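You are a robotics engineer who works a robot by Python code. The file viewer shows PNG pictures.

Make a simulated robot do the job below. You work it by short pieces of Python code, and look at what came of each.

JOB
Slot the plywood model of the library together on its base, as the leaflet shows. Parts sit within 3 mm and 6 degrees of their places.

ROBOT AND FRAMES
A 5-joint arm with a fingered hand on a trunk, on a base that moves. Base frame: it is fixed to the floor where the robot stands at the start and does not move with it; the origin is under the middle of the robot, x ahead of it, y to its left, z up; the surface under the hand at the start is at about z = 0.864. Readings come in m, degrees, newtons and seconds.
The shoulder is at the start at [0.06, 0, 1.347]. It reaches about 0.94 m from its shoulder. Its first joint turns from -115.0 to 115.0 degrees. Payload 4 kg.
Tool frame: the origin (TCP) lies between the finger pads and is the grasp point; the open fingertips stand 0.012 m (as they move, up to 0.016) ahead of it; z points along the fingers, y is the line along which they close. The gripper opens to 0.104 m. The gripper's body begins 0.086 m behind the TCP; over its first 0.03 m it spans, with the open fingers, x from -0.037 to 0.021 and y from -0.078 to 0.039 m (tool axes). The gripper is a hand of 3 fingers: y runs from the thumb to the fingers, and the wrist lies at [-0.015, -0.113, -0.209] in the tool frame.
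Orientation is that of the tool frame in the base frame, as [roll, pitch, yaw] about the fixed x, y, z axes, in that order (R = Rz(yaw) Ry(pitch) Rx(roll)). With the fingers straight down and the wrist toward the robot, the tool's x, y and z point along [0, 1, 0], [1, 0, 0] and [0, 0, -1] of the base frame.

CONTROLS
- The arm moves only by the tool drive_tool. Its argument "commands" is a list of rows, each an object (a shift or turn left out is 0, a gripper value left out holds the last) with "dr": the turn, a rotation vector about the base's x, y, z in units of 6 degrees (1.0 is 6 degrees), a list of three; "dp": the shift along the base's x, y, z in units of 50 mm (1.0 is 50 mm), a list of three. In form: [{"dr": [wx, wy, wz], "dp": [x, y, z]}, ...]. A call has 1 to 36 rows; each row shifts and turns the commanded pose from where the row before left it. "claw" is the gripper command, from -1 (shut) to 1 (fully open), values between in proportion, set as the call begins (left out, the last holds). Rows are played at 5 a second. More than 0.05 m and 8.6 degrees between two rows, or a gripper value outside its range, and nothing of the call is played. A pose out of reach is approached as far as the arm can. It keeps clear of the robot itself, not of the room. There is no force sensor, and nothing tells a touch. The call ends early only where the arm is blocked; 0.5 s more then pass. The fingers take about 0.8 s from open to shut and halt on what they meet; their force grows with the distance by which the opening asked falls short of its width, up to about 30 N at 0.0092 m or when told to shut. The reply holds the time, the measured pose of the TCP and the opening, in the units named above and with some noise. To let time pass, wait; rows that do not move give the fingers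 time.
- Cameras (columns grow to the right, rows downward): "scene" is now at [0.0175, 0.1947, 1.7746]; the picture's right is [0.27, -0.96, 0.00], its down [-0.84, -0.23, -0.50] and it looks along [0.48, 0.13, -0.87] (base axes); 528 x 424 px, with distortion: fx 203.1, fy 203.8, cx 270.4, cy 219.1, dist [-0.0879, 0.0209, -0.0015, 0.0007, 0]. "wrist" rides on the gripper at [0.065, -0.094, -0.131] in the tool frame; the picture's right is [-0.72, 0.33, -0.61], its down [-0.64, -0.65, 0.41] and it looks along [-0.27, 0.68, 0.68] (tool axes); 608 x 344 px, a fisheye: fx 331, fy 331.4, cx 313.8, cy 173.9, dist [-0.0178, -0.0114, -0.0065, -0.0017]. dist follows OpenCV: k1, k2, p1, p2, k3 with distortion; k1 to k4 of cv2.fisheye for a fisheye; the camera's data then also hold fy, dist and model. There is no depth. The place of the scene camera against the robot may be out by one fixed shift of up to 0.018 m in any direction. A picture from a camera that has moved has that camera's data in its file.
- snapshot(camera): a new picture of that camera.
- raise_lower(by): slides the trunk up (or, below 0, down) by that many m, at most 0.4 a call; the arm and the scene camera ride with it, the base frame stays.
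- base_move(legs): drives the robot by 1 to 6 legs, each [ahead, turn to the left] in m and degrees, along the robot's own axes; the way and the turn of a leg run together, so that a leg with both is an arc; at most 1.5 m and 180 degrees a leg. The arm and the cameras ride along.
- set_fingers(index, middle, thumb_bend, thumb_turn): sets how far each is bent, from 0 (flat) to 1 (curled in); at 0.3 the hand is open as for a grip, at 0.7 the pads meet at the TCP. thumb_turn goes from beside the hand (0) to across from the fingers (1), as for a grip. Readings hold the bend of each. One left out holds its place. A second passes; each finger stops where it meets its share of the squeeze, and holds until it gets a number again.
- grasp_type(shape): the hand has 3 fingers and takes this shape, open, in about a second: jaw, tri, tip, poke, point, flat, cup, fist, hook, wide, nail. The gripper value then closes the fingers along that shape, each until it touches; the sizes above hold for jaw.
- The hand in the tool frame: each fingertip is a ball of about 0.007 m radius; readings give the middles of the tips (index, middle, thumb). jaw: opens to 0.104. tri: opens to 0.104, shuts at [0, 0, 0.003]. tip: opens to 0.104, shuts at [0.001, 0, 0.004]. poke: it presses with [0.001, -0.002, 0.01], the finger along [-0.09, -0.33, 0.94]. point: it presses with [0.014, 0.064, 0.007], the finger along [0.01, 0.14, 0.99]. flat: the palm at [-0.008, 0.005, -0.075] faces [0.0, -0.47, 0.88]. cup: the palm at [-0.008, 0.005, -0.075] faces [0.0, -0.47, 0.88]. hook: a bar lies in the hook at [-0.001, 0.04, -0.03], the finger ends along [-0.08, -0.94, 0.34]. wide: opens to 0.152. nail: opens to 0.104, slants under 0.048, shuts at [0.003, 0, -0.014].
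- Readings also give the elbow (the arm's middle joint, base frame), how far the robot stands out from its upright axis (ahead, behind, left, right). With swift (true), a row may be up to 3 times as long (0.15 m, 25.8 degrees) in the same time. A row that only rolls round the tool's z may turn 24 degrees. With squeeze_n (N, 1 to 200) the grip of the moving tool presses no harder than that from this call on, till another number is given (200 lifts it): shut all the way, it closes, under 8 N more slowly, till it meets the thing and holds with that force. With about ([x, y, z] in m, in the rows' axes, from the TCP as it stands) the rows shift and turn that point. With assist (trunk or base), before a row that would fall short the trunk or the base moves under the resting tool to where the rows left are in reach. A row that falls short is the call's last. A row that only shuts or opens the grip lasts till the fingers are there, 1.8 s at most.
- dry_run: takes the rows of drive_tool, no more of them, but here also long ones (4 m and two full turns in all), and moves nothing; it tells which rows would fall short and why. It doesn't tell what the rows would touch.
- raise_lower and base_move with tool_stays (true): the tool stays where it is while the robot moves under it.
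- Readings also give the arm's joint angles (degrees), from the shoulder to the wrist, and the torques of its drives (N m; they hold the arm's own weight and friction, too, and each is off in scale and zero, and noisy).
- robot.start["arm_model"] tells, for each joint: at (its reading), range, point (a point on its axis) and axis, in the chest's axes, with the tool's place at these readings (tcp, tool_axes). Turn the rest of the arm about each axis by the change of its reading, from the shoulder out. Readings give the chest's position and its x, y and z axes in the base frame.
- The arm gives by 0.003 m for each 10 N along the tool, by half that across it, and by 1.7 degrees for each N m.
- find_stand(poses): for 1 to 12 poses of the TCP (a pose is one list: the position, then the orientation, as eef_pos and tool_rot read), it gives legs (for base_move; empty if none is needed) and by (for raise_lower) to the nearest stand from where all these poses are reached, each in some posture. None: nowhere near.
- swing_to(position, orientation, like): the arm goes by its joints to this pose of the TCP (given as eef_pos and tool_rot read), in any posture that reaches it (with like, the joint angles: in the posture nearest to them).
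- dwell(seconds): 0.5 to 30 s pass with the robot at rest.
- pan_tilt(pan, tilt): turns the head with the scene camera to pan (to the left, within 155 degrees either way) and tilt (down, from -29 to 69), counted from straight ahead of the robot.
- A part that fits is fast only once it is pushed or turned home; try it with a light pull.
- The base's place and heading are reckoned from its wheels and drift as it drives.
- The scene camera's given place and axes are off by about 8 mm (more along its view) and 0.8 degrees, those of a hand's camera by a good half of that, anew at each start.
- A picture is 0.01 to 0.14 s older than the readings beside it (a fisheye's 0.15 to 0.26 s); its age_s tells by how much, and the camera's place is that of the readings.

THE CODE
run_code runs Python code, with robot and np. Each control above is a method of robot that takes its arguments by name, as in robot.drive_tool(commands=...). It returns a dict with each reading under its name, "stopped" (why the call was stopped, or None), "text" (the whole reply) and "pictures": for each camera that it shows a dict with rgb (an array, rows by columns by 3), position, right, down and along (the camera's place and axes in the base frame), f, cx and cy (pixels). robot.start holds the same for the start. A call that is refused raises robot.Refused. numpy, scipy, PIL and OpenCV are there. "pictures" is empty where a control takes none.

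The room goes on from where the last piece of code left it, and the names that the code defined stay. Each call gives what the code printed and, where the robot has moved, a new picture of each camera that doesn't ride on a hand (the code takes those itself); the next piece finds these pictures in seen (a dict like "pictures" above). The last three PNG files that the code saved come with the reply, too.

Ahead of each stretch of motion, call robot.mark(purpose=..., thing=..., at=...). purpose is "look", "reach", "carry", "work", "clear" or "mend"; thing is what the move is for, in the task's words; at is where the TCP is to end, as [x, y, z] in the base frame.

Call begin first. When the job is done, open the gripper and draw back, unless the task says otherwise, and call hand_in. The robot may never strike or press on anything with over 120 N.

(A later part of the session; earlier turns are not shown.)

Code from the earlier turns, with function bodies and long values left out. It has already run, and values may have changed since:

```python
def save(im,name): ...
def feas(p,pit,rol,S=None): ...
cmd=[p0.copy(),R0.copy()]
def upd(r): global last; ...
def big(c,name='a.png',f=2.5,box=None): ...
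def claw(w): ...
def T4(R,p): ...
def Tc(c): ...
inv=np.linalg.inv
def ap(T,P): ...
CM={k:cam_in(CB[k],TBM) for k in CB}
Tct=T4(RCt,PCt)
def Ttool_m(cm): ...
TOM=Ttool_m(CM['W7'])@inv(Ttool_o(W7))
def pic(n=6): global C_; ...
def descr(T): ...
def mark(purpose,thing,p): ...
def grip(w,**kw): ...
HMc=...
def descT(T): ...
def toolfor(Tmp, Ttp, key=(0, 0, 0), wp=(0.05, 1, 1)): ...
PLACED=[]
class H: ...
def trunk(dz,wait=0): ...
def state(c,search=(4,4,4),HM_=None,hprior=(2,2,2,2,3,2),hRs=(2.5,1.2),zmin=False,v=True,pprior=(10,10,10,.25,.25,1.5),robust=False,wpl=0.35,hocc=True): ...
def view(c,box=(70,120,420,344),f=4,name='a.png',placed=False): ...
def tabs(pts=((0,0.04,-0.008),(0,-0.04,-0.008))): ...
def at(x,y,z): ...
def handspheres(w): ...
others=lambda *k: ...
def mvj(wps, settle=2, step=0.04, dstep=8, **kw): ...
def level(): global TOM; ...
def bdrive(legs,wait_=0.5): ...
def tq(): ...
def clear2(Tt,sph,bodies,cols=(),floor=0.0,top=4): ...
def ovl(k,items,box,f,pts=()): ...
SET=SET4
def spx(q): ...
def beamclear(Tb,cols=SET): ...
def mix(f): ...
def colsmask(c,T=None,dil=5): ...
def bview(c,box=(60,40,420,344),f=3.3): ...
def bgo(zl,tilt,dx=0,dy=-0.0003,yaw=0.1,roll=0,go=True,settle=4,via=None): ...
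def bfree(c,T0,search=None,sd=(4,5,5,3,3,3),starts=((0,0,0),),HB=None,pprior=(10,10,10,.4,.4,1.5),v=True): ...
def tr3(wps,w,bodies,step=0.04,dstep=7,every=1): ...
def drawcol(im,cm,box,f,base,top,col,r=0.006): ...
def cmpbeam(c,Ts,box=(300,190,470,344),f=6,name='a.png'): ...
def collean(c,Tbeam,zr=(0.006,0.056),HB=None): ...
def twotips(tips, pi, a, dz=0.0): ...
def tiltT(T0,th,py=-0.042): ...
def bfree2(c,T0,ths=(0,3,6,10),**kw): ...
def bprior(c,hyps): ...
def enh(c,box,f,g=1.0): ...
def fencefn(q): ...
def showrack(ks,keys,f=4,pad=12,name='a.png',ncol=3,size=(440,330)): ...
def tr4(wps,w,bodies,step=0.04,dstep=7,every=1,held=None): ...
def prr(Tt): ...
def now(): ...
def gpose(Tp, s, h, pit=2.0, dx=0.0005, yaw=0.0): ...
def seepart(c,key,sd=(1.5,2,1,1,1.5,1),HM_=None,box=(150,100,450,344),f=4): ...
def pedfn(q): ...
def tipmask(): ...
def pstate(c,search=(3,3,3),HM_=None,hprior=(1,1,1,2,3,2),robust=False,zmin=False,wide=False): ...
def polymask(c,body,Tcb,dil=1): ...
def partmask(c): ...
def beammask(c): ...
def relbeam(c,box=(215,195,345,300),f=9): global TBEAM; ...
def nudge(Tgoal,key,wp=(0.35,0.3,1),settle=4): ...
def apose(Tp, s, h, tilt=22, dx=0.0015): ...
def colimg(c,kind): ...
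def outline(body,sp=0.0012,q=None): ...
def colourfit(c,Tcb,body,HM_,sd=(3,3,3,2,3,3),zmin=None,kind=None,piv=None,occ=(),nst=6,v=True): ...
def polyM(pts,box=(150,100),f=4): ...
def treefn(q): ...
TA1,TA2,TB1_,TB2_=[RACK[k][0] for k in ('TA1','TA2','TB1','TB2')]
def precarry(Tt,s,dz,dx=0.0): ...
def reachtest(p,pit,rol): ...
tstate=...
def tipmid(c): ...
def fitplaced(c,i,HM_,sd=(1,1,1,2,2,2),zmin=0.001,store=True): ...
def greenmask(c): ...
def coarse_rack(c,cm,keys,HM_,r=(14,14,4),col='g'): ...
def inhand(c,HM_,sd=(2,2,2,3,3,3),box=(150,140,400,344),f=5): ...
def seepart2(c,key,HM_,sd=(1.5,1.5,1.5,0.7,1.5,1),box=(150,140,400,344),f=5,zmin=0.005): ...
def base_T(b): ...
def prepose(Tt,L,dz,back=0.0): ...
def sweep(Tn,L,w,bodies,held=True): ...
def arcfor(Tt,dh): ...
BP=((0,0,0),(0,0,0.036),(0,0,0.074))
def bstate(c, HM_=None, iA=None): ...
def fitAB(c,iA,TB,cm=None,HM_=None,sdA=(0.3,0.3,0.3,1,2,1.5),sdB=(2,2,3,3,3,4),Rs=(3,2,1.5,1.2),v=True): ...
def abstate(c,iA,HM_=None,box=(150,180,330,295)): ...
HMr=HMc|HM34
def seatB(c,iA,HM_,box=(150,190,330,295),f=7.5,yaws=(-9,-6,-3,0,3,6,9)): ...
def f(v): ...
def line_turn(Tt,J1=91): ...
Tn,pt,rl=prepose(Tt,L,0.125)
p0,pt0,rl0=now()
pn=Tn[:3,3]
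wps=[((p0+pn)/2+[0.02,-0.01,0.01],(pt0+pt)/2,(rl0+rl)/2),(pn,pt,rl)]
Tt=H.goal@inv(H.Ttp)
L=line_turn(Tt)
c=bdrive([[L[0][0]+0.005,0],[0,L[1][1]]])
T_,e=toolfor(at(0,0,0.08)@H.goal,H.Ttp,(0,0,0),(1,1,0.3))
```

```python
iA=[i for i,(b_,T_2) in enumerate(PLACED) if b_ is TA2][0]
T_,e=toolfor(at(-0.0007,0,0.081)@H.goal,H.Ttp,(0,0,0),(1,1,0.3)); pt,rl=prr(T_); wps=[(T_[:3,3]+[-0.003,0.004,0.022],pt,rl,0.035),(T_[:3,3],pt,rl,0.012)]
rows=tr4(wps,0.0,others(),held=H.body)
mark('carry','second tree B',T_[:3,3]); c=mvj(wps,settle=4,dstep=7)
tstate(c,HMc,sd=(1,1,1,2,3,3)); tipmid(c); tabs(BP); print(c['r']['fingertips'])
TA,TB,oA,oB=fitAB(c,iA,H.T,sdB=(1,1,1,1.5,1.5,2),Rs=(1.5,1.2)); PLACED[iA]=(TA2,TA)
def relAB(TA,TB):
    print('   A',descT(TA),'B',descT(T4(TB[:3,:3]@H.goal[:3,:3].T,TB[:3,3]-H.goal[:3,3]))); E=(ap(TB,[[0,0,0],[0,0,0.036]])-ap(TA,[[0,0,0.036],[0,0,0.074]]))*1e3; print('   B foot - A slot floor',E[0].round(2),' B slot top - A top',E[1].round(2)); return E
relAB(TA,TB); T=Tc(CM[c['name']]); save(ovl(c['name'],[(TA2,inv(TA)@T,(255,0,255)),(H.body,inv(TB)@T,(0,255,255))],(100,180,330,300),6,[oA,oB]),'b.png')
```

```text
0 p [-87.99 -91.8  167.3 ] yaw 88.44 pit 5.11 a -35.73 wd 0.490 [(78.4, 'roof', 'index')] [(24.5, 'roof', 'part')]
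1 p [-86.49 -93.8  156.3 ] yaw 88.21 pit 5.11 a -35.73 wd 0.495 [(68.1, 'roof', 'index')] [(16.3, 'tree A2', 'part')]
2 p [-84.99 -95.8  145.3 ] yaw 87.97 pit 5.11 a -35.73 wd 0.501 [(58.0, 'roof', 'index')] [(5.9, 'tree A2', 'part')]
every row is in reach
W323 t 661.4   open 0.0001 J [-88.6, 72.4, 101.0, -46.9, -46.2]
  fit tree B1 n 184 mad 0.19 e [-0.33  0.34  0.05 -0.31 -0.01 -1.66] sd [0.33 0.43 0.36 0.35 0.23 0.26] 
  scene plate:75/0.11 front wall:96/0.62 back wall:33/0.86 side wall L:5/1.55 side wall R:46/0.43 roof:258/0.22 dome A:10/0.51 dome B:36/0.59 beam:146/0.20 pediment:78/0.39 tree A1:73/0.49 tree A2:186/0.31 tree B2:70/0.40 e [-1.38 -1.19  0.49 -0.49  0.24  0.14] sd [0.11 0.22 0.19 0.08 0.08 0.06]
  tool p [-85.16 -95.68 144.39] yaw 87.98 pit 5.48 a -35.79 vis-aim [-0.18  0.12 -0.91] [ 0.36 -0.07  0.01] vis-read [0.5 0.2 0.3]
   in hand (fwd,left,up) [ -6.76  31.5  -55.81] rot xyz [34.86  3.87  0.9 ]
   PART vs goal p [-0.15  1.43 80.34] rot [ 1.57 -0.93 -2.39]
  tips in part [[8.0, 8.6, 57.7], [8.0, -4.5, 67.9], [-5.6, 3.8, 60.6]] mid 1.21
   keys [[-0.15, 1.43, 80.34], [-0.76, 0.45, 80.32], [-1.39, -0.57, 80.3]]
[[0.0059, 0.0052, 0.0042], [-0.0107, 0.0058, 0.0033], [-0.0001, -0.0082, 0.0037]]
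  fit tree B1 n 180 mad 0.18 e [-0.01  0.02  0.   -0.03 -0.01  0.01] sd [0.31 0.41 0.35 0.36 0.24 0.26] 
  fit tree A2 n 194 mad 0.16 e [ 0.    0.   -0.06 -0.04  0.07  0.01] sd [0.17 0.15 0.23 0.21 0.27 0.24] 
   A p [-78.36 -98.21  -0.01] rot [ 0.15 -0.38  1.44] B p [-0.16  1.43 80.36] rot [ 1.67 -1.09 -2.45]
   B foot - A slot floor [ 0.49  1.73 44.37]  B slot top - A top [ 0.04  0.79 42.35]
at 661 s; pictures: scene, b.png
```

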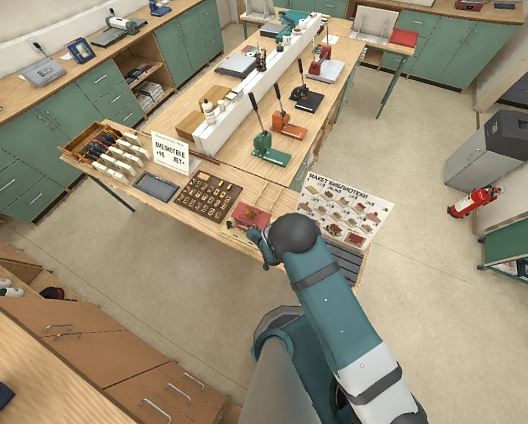

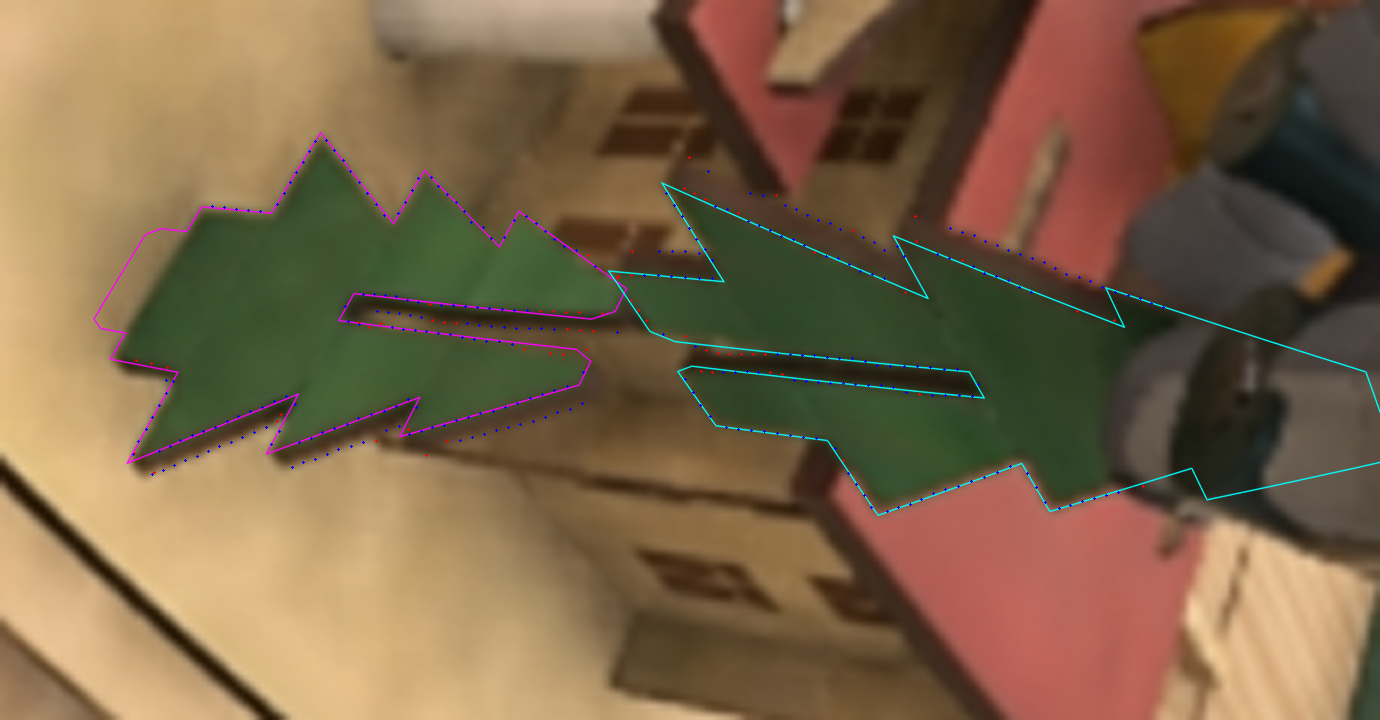

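```python
H.Tcb=inv(TB)@T; H.Ttp=Tct@inv(H.Tcb); level(); Gh=at(-0.0007,-0.0005,0.078)@H.goal
for wp in ((1,1,0.3),(1,1,0.6)):
    print(toolfor(Gh,H.Ttp,(0,0,0.02),wp)[1].round(2))
c=nudge(Gh,(0,0,0.02),wp=(1,1,0.4)); tstate(c,HMc,sd=(1,1,1,2,3,3)); tipmid(c); print(c['r']['fingertips'])
TA,TB,oA,oB=fitAB(c,iA,H.T,sdB=(1,1,1,1.5,1.5,2),Rs=(1.5,1.2)); PLACED[iA]=(TA2,TA); E=relAB(TA,TB); T=Tc(CM[c['name']]); save(ovl(c['name'],[(TA2,inv(TA)@T,(255,0,255)),(H.body,inv(TB)@T,(0,255,255))],(100,180,330,300),6,[oA,oB]),'b.png')
```

```text
[-0.16  0.12 -2.44]
[-0.54  0.4  -2.01]
  nudge [ 0.5   0.07 -2.33] -1.46 -0.34 left [-0.28  0.2  -2.31]
W324 t 662.5  tq [-0.41, -18.85, -2.26, -0.94, 0.07]
  fit tree B1 n 185 mad 0.21 e [-0.07  0.17  0.29 -0.25  0.27 -1.25] sd [0.34 0.45 0.37 0.34 0.22 0.25] 
  scene plate:76/0.12 front wall:103/0.50 back wall:31/0.83 side wall L:2/1.24 side wall R:47/0.45 roof:246/0.22 dome A:4/0.19 dome B:33/0.66 beam:139/0.19 pediment:79/0.41 tree A1:69/0.49 tree A2:186/0.21 tree B2:66/0.33 e [-1.66 -1.9   0.85 -0.48  0.09 -0.12] sd [0.11 0.22 0.19 0.08 0.08 0.06]
  tool p [-84.03 -95.81 142.38] yaw 88.16 pit 4.39 a -35.25 vis-aim [ 0.63 -0.2   0.32] [ 0.74 -0.34  0.04] vis-read [ 1.6 -1.5  0.2]
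   in hand (fwd,left,up) [ -6.95  31.5  -55.66] rot xyz [34.95  3.93  1.31]
   PART vs goal p [ 0.26 -0.07 78.4 ] rot [ 0.31 -0.29 -1.79]
  tips in part [[8.1, 8.5, 57.6], [7.9, -4.6, 67.8], [-5.6, 3.9, 60.4]] mid 1.23
[[0.0059, 0.0052, 0.0042], [-0.0107, 0.0058, 0.0033], [-0.0001, -0.0082, 0.0037]]
  fit tree B1 n 184 mad 0.21 e [-0.01  0.01 -0.   -0.02 -0.02 -0.02] sd [0.32 0.44 0.35 0.36 0.24 0.25] 
  fit tree A2 n 188 mad 0.16 e [-0.   -0.05 -0.   -0.06  0.02 -0.04] sd [0.17 0.15 0.23 0.23 0.27 0.25] 
   A p [-78.26 -98.46  -0.05] rot [-0.08 -0.4   1.25] B p [ 0.18 -0.11 78.44] rot [ 0.34 -0.32 -1.81]
   B foot - A slot floor [ 0.74  0.3  42.49]  B slot top - A top [ 0.8   0.04 40.49]
at 663 s; pictures: scene, b.png
```

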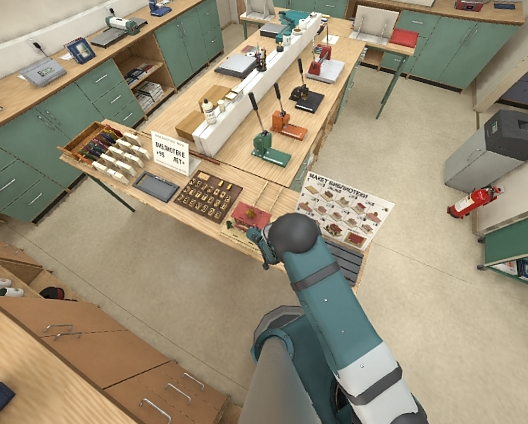

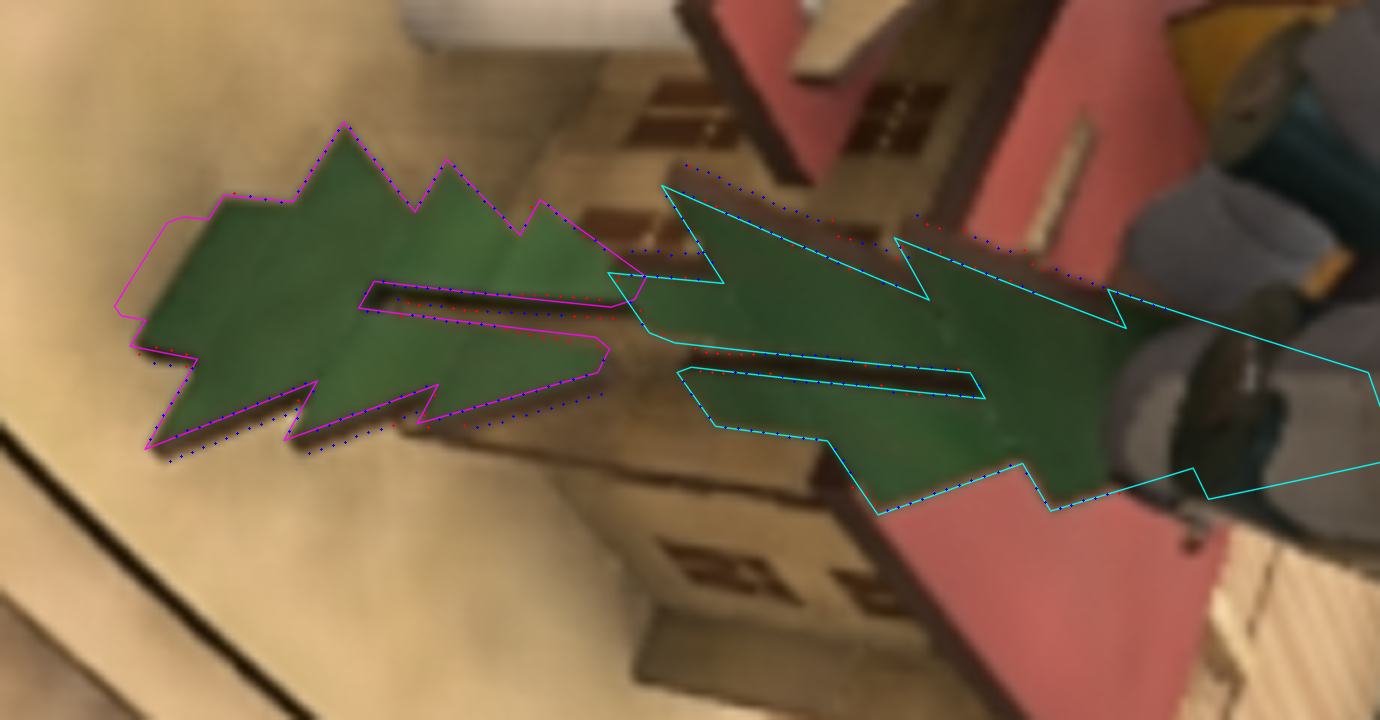

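```python
H.Tcb=inv(TB)@T; t0=tq(); dzB=(TB[2,3])*1e3; mark('carry','second tree B',now()[0]+[0,0,-(dzB-23)*1e-3]); c=trunk(-(dzB-41.5),0.5); print((tq()-t0).round(2))
TA,TB=abstate(c,iA,box=(130,185,330,300)); E=relAB(TA,TB); big(c,'a.png',7,(140,195,330,290))
```

```text
W325 t 664.1   trunk -36.938954425990445 read -37.7 dJ [ 0.  -0.1  0.1  0.   0. ] tq [-0.21, -18.6, -2.42, -0.89, 0.07]
[ 0.2   0.25 -0.16  0.05  0.  ]
  scene plate:67/0.09 front wall:100/0.22 back wall:36/1.19 side wall L:3/0.75 side wall R:60/0.29 roof:190/0.26 dome A:2/0.50 dome B:6/0.49 beam:66/0.80 pediment:97/0.17 tree A1:77/0.42 tree A2:115/0.19 tree B2:82/0.35 e [-0.85 -1.04  0.32 -0.46  0.08  0.05] sd [0.12 0.19 0.16 0.08 0.09 0.07]
  tool p [-84.13 -95.53 106.13] yaw 88.20 pit 4.38 a -35.23 vis-aim [-0.1   0.28  0.69] [-0.01  0.02  0.04] vis-read [-0.4  1.2 -0.2]
  fit tree B1 n 129 mad 0.20 e [ 0.07 -0.07 -0.15 -0.18 -0.1  -0.16] sd [0.46 0.63 0.55 0.55 0.36 0.43] 
  fit tree A2 n 158 mad 0.16 e [ 0.04  0.05 -0.04  0.06 -0.02  0.03] sd [0.18 0.15 0.2  0.23 0.29 0.27] 
   A p [-78.15 -98.4   -0.12] rot [-0.36 -0.46  1.49] B p [ 0.44  0.82 41.63] rot [ 1.08 -0.92 -2.26] in hand (fwd,left,up) [ -6.36  31.59 -56.28] rot xyz [34.3   3.31  0.6 ]
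  tips in part [[8.2, 8.2, 58.1], [8.3, -5.0, 68.2], [-5.4, 3.4, 61.1]] mid 1.44
   [[0.0059, 0.0052, 0.0042], [-0.0107, 0.0058, 0.0033], [-0.0001, -0.0082, 0.0037]]
   A p [-78.15 -98.4   -0.12] rot [-0.36 -0.46  1.49] B p [ 0.44  0.82 41.63] rot [ 1.08 -0.92 -2.26]
   B foot - A slot floor [0.93 0.99 5.76]  B slot top - A top [0.64 0.09 3.75]
at 664 s; pictures: scene, b.png, a.png
```

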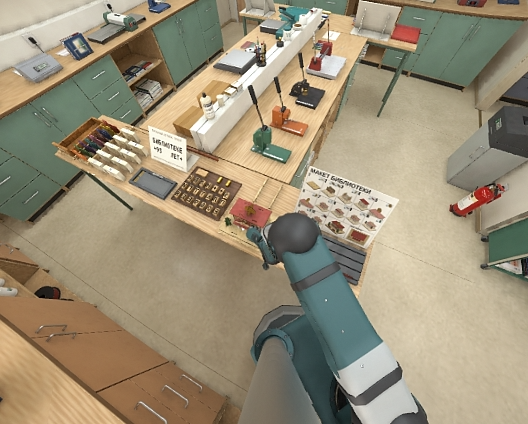

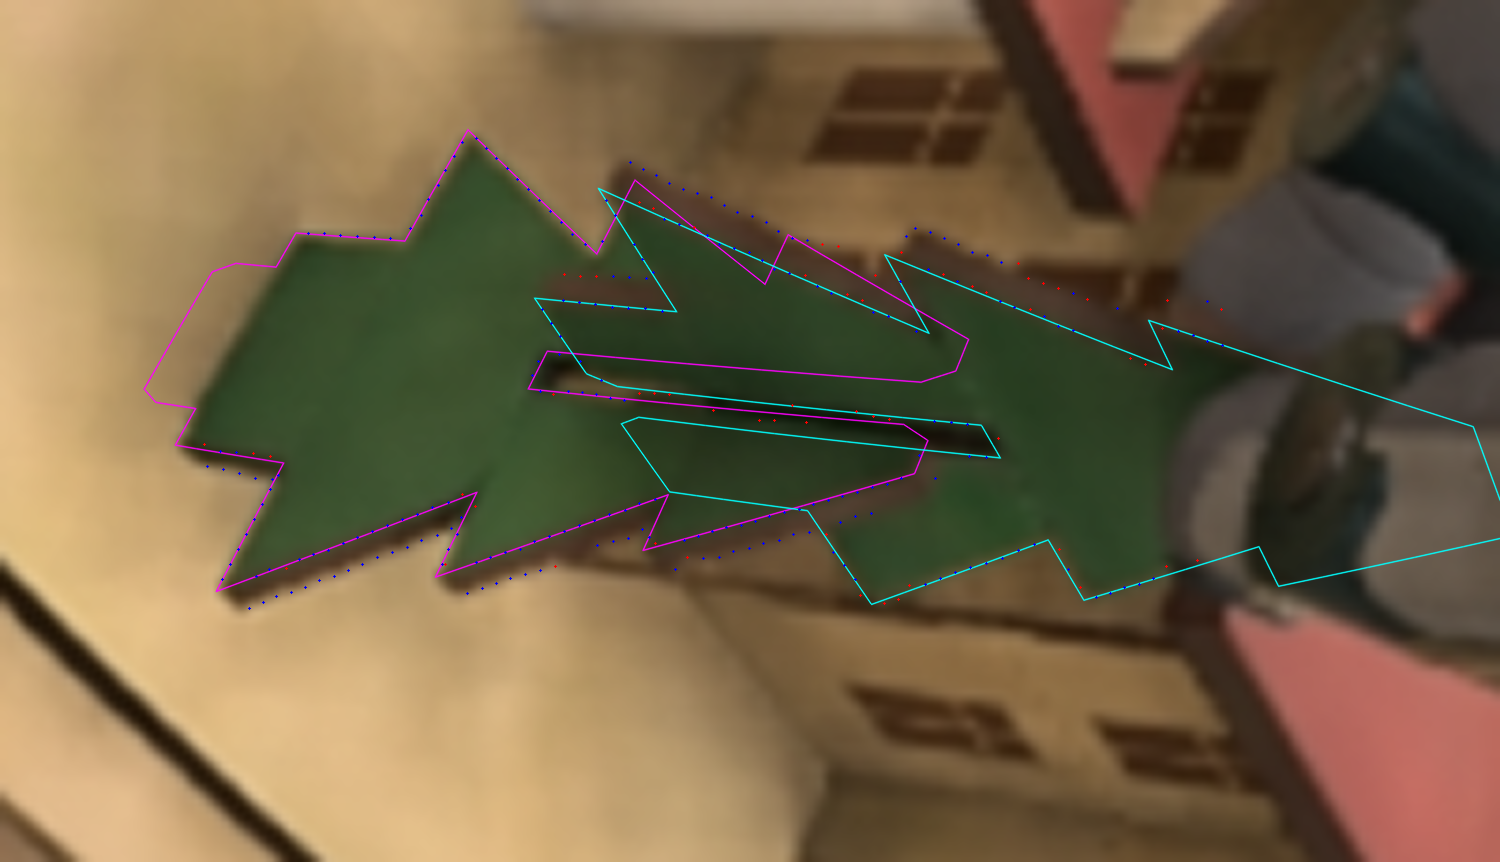

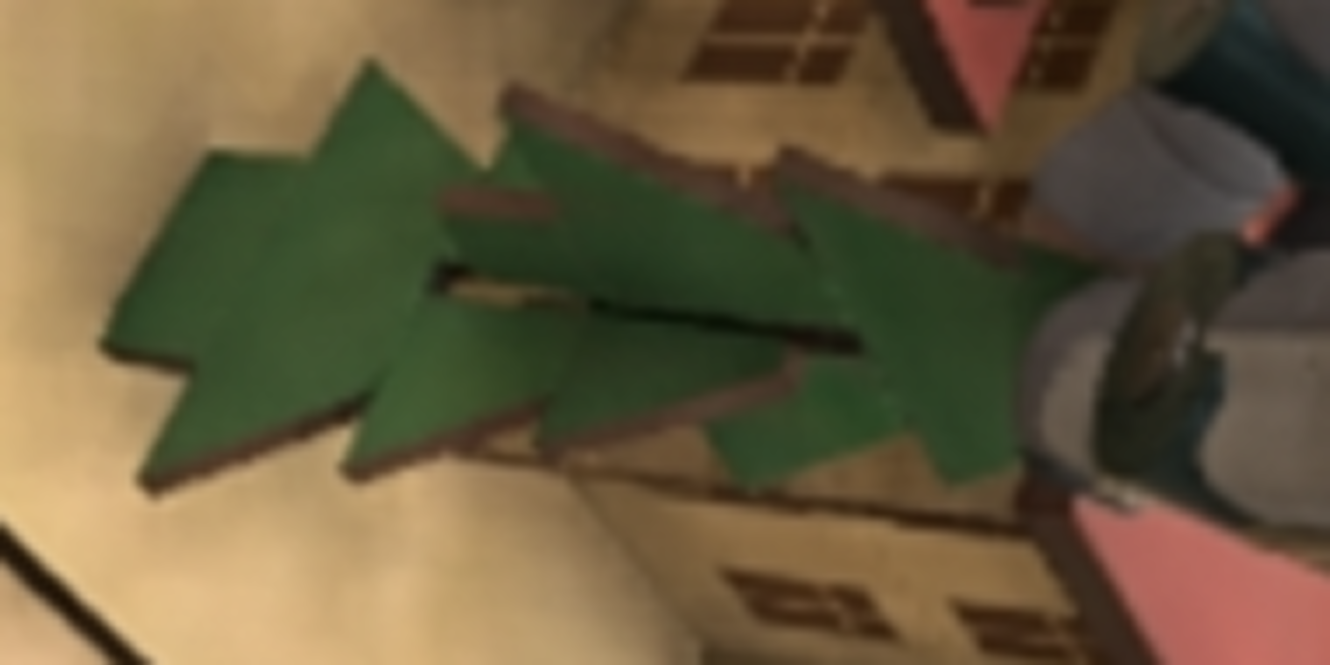

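```python
c=trunk(-11,0.5); print((tq()-t0).round(2)); TA,TB=abstate(c,iA,box=(130,185,330,300)); E=relAB(TA,TB); big(c,'a.png',7,(140,195,330,290))
```

```text
W326 t 665.4   trunk -11 read -7.5 dJ [ 0.   0.6 -0.5 -0.1  0.1] tq [-0.29, -18.8, -2.08, -0.93, 0.08]
[0.12 0.05 0.18 0.01 0.01]
  scene plate:71/0.09 front wall:98/0.37 back wall:35/1.14 side wall L:2/1.33 side wall R:68/0.36 roof:148/0.29 dome B:6/0.43 beam:61/0.52 pediment:72/0.22 tree A1:83/0.40 tree A2:99/0.20 tree B2:81/0.45 e [ 0.26 -0.37 -0.43 -0.47  0.14  0.02] sd [0.13 0.2  0.16 0.08 0.1  0.07]
  tool p [-84.36 -95.17  94.9 ] yaw 88.19 pit 4.36 a -35.24 vis-aim [-0.23  0.36 -0.23] [-0.02 -0.   -0.01] vis-read [ 0.5 -0.4  0.4]
  fit tree B1 n 135 mad 0.16 e [-0.13  0.15  0.16  0.2   0.09  0.11] sd [0.46 0.65 0.48 0.66 0.43 0.34] 
  fit tree A2 n 152 mad 0.16 e [ 0.08  0.03 -0.05 -0.05 -0.05  0.03] sd [0.19 0.14 0.2  0.21 0.3  0.28] 
   A p [-78.04 -98.22  -0.36] rot [0.09 0.08 1.37] B p [-0.95  0.5  31.22] rot [ 0.49  0.27 -1.6 ] in hand (fwd,left,up) [ -6.99  32.02 -54.92] rot xyz [35.51  3.69  1.38]
  tips in part [[8.4, 8.2, 57.2], [8.2, -4.8, 67.5], [-5.3, 3.6, 60.1]] mid 1.52
   [[0.0059, 0.0052, 0.0042], [-0.0107, 0.0058, 0.0033], [-0.0001, -0.0082, 0.0037]]
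   A p [-78.04 -98.22  -0.36] rot [0.09 0.08 1.37] B p [-0.95  0.5  31.22] rot [ 0.49  0.27 -1.6 ]
   B foot - A slot floor [-0.91  0.78 -4.42]  B slot top - A top [-0.8   0.52 -6.42]
at 665 s; pictures: scene, b.png, a.png
```

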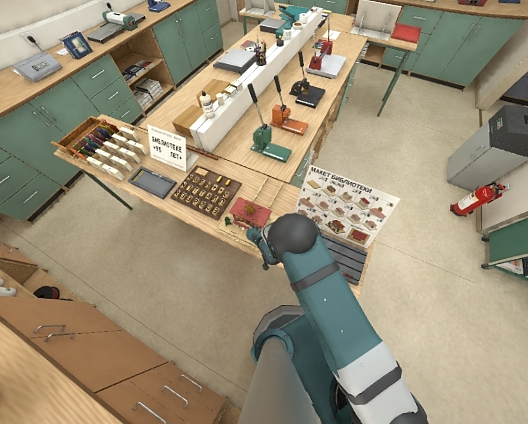

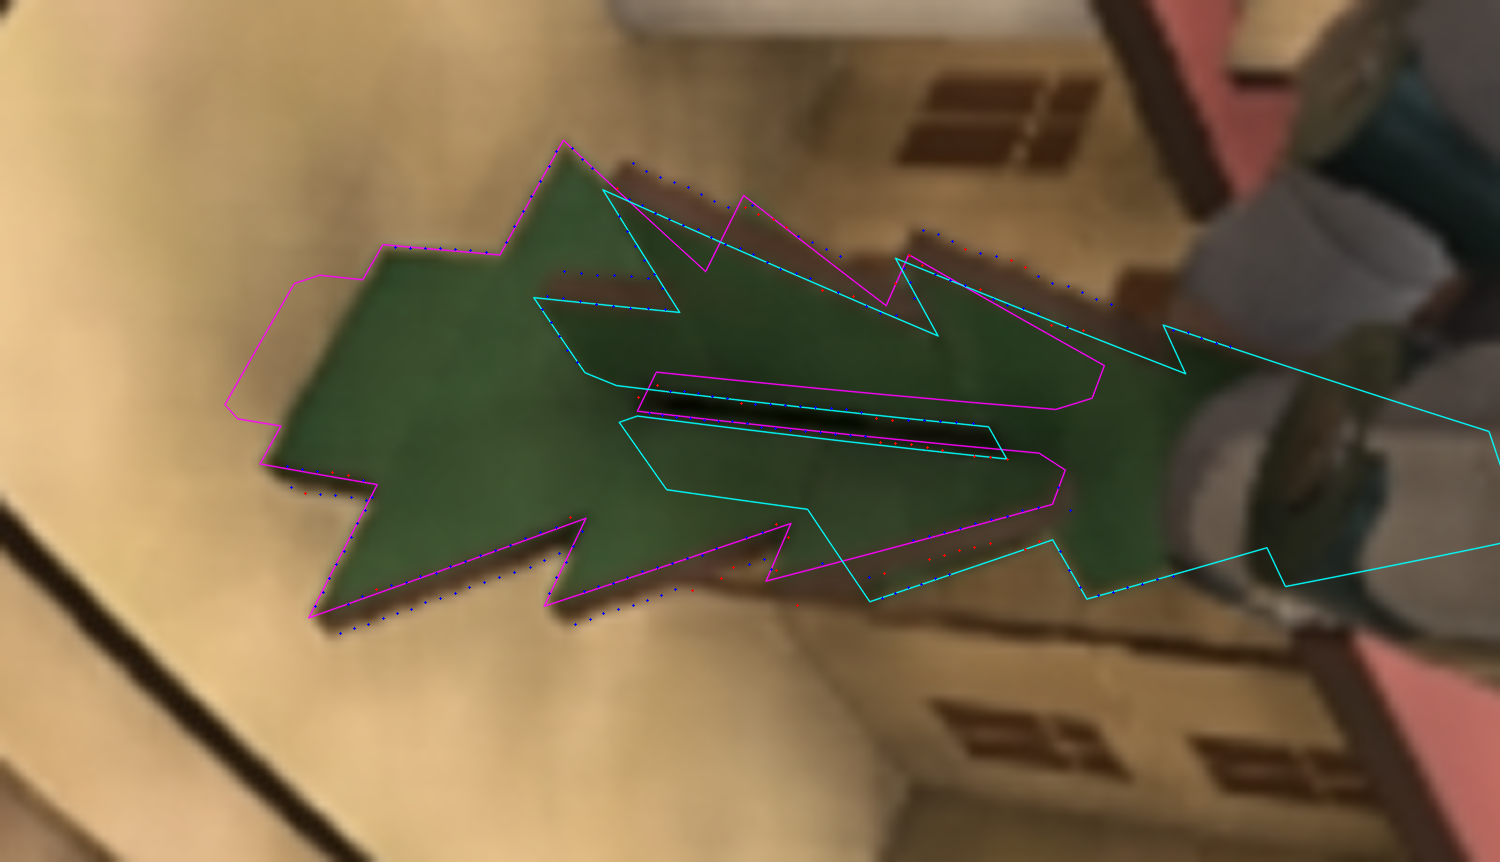

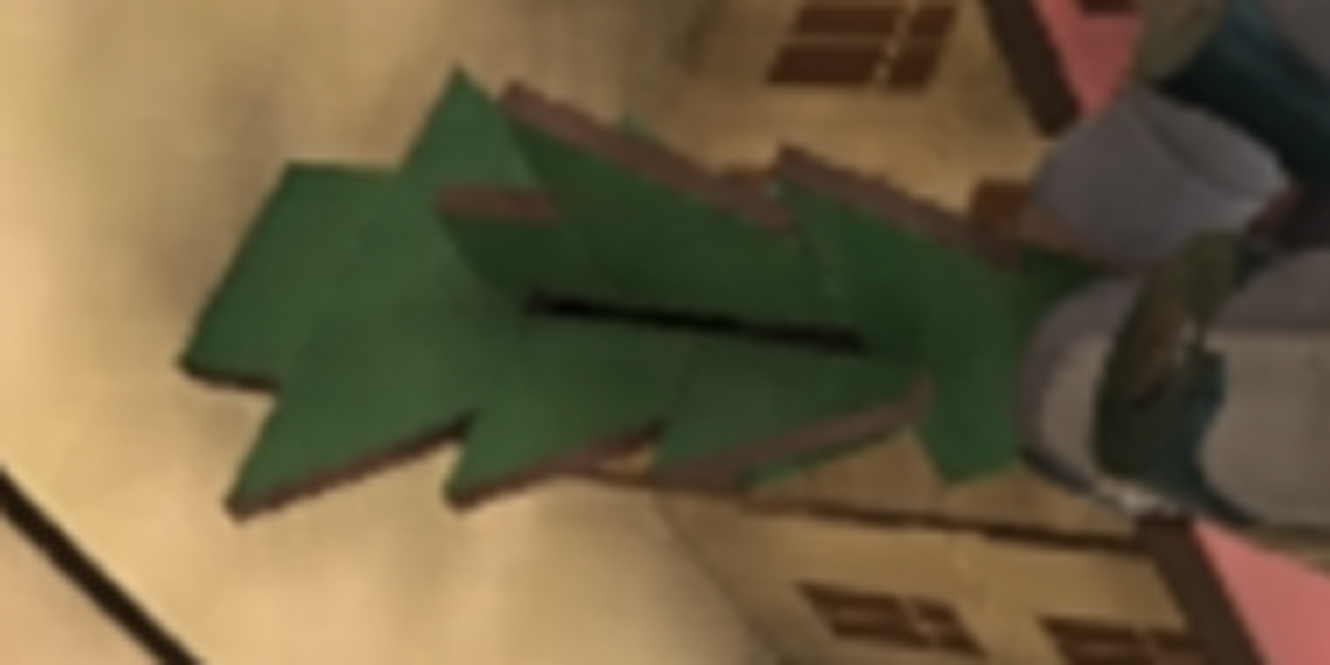

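```python
c=trunk(-8.5,0.5); print((tq()-t0).round(2)); TA,TB=abstate(c,iA,box=(130,185,330,300)); E=relAB(TA,TB)
if E[0,2]<-10 and abs(tq()[3]-t0[3])<0.3:
    mark('clear','second tree B',now()[0]+[0,0,0.06]); c=grip(0.009,n=3); r=upd(robot.dwell(seconds=0.5)); c=pic(); big(c,'a.png',7,(150,190,330,295))
    TBcur=H.body; H.body=None; level(); PLACED.append((TBcur,H.goal.copy()))
    cm=state(c,search=(2,2,2),HM_=HMr|colsmask(c),pprior=(10,10,10,.4,.4,1.5)); TA,TB=seatB(c,iA,HMr)
```

```text
W327 t 666.7   trunk -8.5 read -9.3 dJ [ 0.  -0.2  0.1  0.1  0. ] tq [-0.32, -18.65, -2.22, -0.94, 0.08]
[0.09 0.2  0.04 0.   0.01]
  scene plate:76/0.09 front wall:103/0.43 back wall:38/1.26 side wall L:1/1.42 side wall R:72/0.27 roof:139/0.27 dome B:6/0.93 beam:52/0.51 pediment:56/1.03 tree A1:74/0.34 tree A2:93/0.22 tree B2:84/0.41 e [-0.73 -0.76  0.52 -0.32  0.12  0.12] sd [0.14 0.19 0.15 0.08 0.11 0.07]
  tool p [-84.12 -94.95  87.22] yaw 88.16 pit 4.28 a -35.13 vis-aim [0.25 0.21 0.81] [-0.08  0.11 -0.03] vis-read [ 0.4 -0.6 -0.2]
  fit tree B1 n 132 mad 0.19 e [-0.15  0.21  0.17 -0.02 -0.06  0.1 ] sd [0.42 0.61 0.48 0.45 0.31 0.38] 
  fit tree A2 n 149 mad 0.15 e [-0.04 -0.02  0.04  0.01 -0.03  0.02] sd [0.2  0.15 0.2  0.24 0.34 0.31] 
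   A p [-78.09 -98.23  -0.08] rot [-0.25  0.17  1.51] B p [-0.83  0.66 23.79] rot [ 1.7  -1.69 -1.97] in hand (fwd,left,up) [ -6.94  31.88 -54.71] rot xyz [33.46  2.49  0.72]
  tips in part [[9.6, 6.2, 56.9], [9.8, -7.2, 66.9], [-3.9, 1.4, 60.1]] mid 2.88
   [[0.0059, 0.0052, 0.0042], [-0.0107, 0.0058, 0.0033], [-0.0001, -0.0082, 0.0037]]
   A p [-78.09 -98.23  -0.08] rot [-0.25  0.17  1.51] B p [-0.83  0.66 23.79] rot [ 1.7  -1.69 -1.97]
   B foot - A slot floor [ -0.79   0.73 -12.13]  B slot top - A top [ -1.98  -0.49 -14.16]
W328 t 668.0  open 0.0078 [[0.0054, 0.0115, 0.0035], [-0.0111, 0.0123, 0.0044], [-0.0003, -0.0127, 0.0028]] [0.66, 0.66, 0.67, 1.0] tq [-0.32, -18.78, -2.2, -0.92, 0.05]
  scene plate:69/0.10 front wall:79/0.25 back wall:29/1.33 side wall L:2/1.25 side wall R:17/0.33 roof:71/0.26 beam:44/0.68 pediment:17/1.20 tree A1:73/0.34 tree A2:168/0.23 tree B2:89/0.40 tree B1:59/0.59 e [-0.02  0.59 -0.76 -0.35  0.05 -0.08] sd [0.15 0.25 0.2  0.08 0.12 0.07]
  tool p [-84.04 -95.2   87.22] yaw 88.23 pit 4.30 a -35.06  vis-read [ 0.1 -0.2  0.1]
40.0 0.23 112 A p [-78.19 -98.27   0.14] rot [ 0.07 -0.33  1.18] B p [-0.16  0.48 -0.01] rot [ 0.76  0.35 -4.16]
40.0 0.23 113 A p [-78.19 -98.27   0.14] rot [ 0.07 -0.33  1.18] B p [-0.17  0.48 -0.  ] rot [ 0.75  0.37 -4.14]
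39.9 0.23 112 A p [-78.19 -98.27   0.14] rot [ 0.07 -0.32  1.18] B p [-0.19  0.5  -0.06] rot [ 0.77  0.34 -4.08]
38.7 0.18 97 A p [-78.18 -98.27   0.14] rot [ 0.07 -0.33  1.18] B p [-0.05  0.56 -0.03] rot [ 0.79  0.14 -4.07]
at 669 s; pictures: scene, a.png, b.png
```

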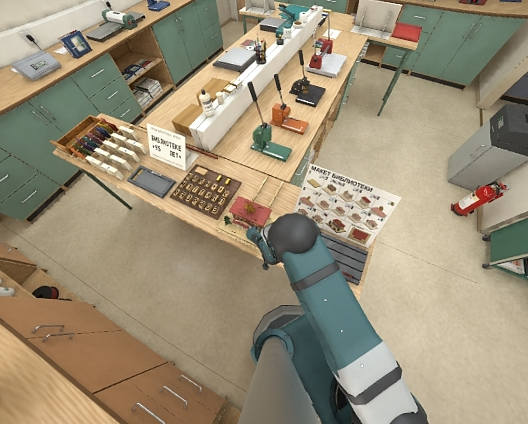

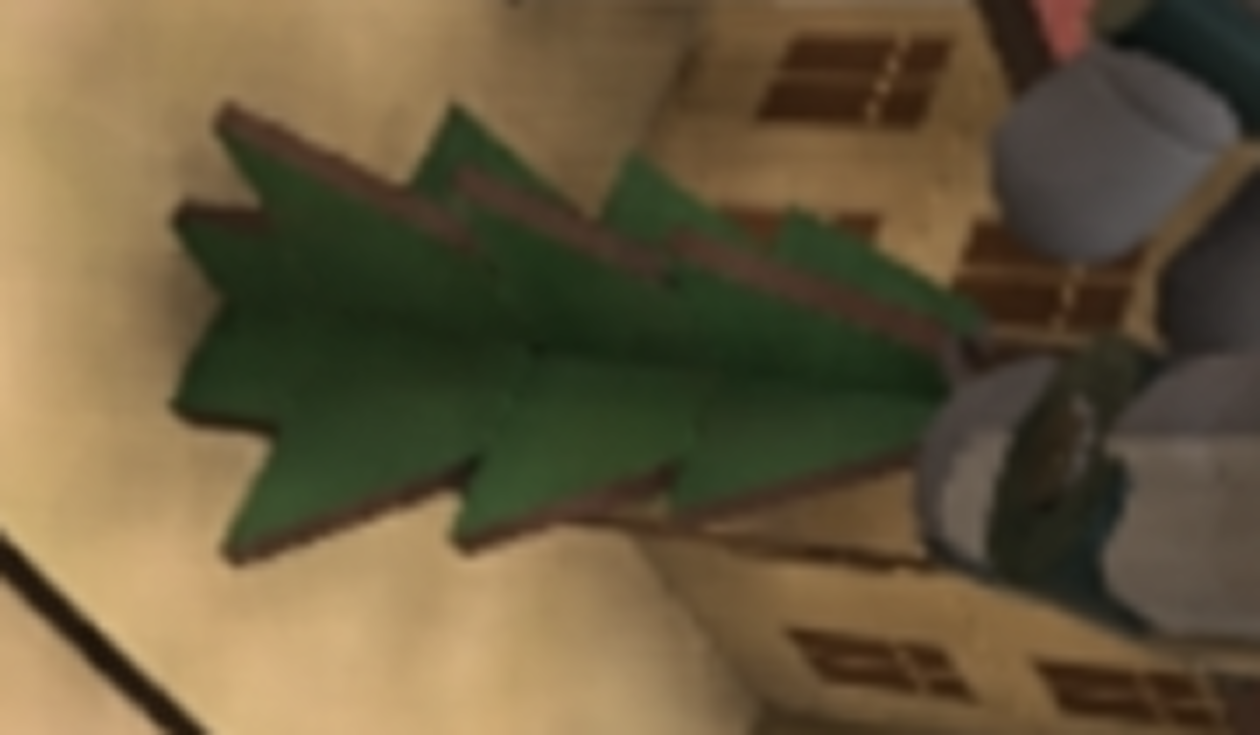

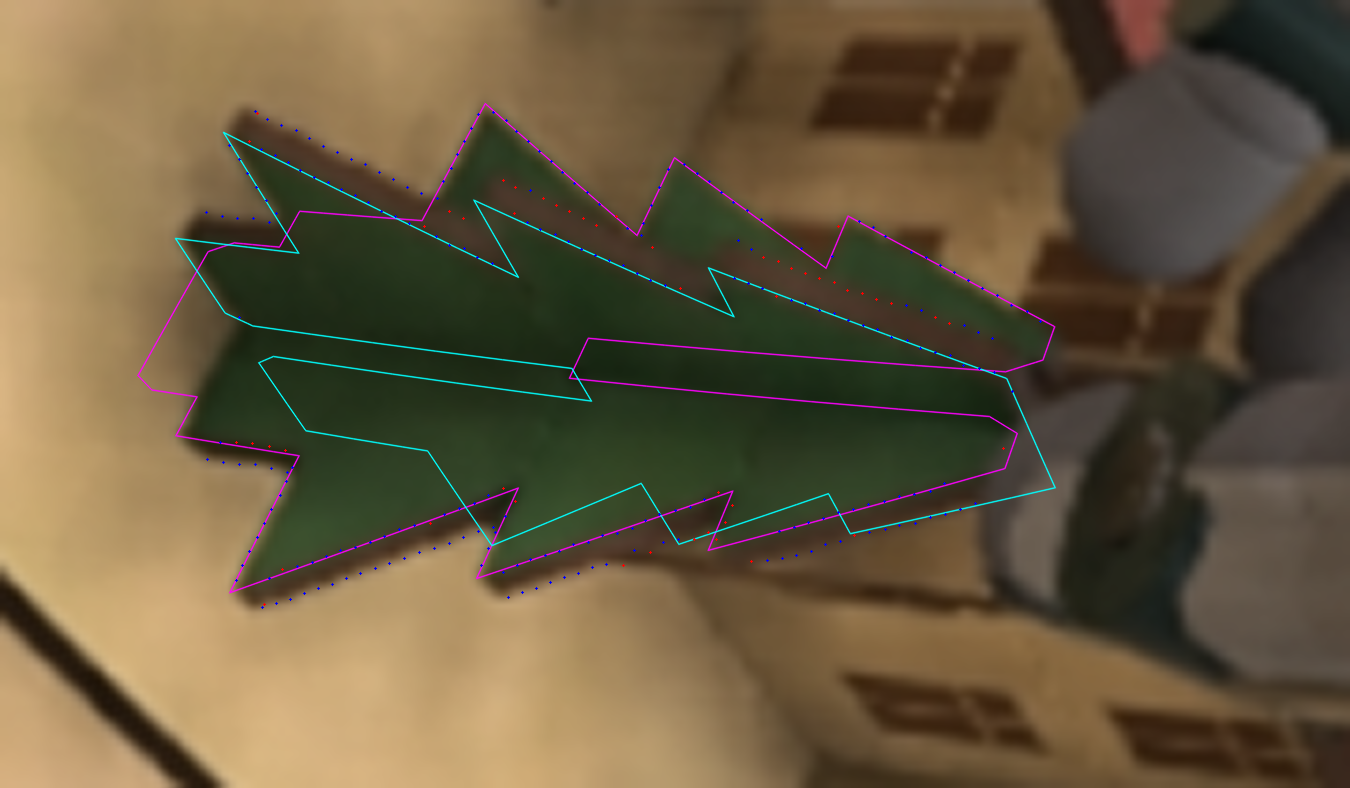

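```python
PLACED[iA]=(TA2,TA); PLACED[-1]=(TBcur,TB); level(); p,pt,rl=now(); Tt=TOM@T4(cmd[1],cmd[0])
W=0.018; mt=np.array([-0.0111,0.0123+(W-0.009)/2,0.0044]); print(ap(Tt,mt))
face_=ap(TB,[0.0015,0.0150,0.0392]); print('face',face_)
Tg=Tt.copy(); tgt=face_+[0,0.007+0.0025,0]
def tip_pose(tgt,mt,pt,rl):
    po=ap(inv(TOM),tgt); pp=po.copy()
    for _ in range(6): R=feas(pp,pt,rl); pp=po-R@mt
    return TOM@T4(feas(pp,pt,rl),pp)
Tg=tip_pose(tgt,mt,pt,rl); print(descr(Tg)); pg=Tg[:3,3]
wps=[(np.array([pg[0]-0.004,pg[1],p[2]-0.002]),pt,rl,0.03),(pg+[-0.003,0,0.02],pt,rl,0.018),(pg,pt,rl,0.01)]
rows=tr4(wps,W,others()); print(clear2(Tg,handspheres(W),others(),SET,top=6)); print(clear2(at(0,-0.004,0)@Tg,handspheres(W),others(),SET,top=6))
```

```text
[-0.0719 -0.079   0.0911]
face [-0.0927 -0.0955  0.0393]
p [-104.53 -102.41   35.39] yaw 89.36 pit 3.88 a -35.12
0 p [-108.53 -102.41   85.22] yaw 89.69 pit 3.88 a -35.12 wd 0.489 [(16.0, 'tree B1', 'middle')] 
1 p [-108.03 -102.41   70.31] yaw 89.65 pit 3.88 a -35.12 wd 0.498 [(8.8, 'tree B1', 'middle')] 
2 p [-107.53 -102.41   55.39] yaw 89.61 pit 3.88 a -35.12 wd 0.507 [(4.0, 'tree B1', 'middle')] 
3 p [-106.53 -102.41   48.72] yaw 89.53 pit 3.88 a -35.12 wd 0.512 [(2.8, 'tree B1', 'middle')] 
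4 p [-105.53 -102.41   42.06] yaw 89.45 pit 3.88 a -35.12 wd 0.516 [(2.4, 'tree B1', 'middle')] 
5 p [-104.53 -102.41   35.39] yaw 89.36 pit 3.88 a -35.12 wd 0.521 [(2.1, 'tree B1', 'middle')] 
every row is in reach
[(2.1, 'tree B1', 'middle'), (5.9, 'tree A2', 'middle'), (16.4, 'beam', 'middle'), (22.8, 'floor', 'index'), (32.5, 'col0', 'middle'), (33.3, 'pediment', 'middle')]
[(-1.8, 'tree B1', 'middle'), (6.0, 'tree A2', 'middle'), (18.7, 'beam', 'middle'), (22.8, 'floor', 'index'), (35.0, 'col0', 'middle'), (35.2, 'pediment', 'middle')]
at 669 s; pictures: scene
```

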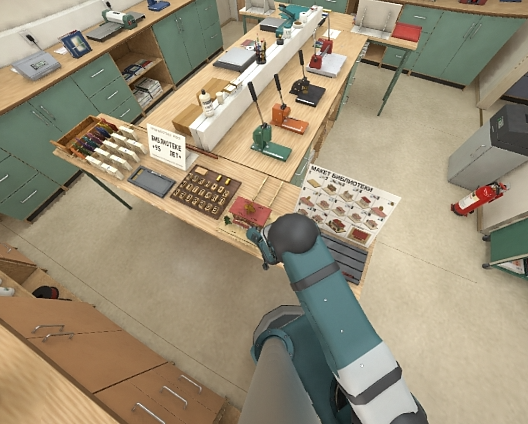

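```python
wps[0]=(np.array([pg[0]-0.004,pg[1],p[2]+0.001]),pt,rl,0.03)
mark('mend','second tree B',pg); c=mvj(wps,settle=4,dstep=7,claw=claw(W))
def lookB(c,box=(190,170,390,300)):
    level(); cm=state(c,search=(2,2,2),HM_=HMr|colsmask(c),pprior=(10,10,10,.4,.4,1.5)); TA,TB=seatB(c,iA,HMr,box=box,f=6.5,yaws=(-6,-3,0,3)); PLACED[-1]=(TBcur,TB)
    print('  tips in B',(ap(inv(TB)@Ttool_m(cm),np.array(c['r']['fingertips']))*1e3).round(1).tolist()); big(c,'a.png',6.5,box); return TA,TB
TA,TB=lookB(c)
```

```text
W330 t 670.6   open 0.0164 J [-89.8, 80.7, 96.0, -48.9, -46.6]
  scene plate:78/0.13 front wall:2/1.04 back wall:44/0.15 roof:60/0.26 tree A1:72/0.38 tree A2:12/0.62 tree B2:76/0.44 tree B1:23/0.35 e [ 0.1   0.1  -0.31 -0.28  0.21  0.04] sd [0.36 0.45 0.16 0.08 0.15 0.1 ]
  tool p [-103.84 -100.97   34.35] yaw 89.40 pit 4.10 a -35.34 vis-aim [ 0.69  1.44 -1.04] [ 0.22 -0.22  0.02] vis-read [-0.3  1.8  1.4]
16.3 0.11 25 A p [-78.26 -98.14   0.46] rot [ 0.67 -0.51  4.7 ] B p [-0.94  1.47 -0.17] rot [ 1.35  0.73 -0.55]
13.0 0.11 20 A p [-78.26 -98.14   0.46] rot [ 0.67 -0.51  4.7 ] B p [ 0.11 -0.31 -0.15] rot [-0.51 -0.48 -5.29]
3.1 0.70 8 A p [-78.17 -98.25   0.54] rot [ 0.39 -1.47  4.01] B p [ 0.06 -0.02  0.23] rot [-0.04  0.11  4.86]
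2.4 0.37 7 A p [-78.24 -98.17   0.48] rot [ 0.61 -0.78  4.54] B p [0.   0.35 0.78] rot [0.36 0.64 0.42]
  tips in B [[12.5, 27.8, 27.9], [12.3, 14.5, 38.8], [-20.7, 24.0, 31.1]]
at 671 s; pictures: scene, b.png, a.png
```

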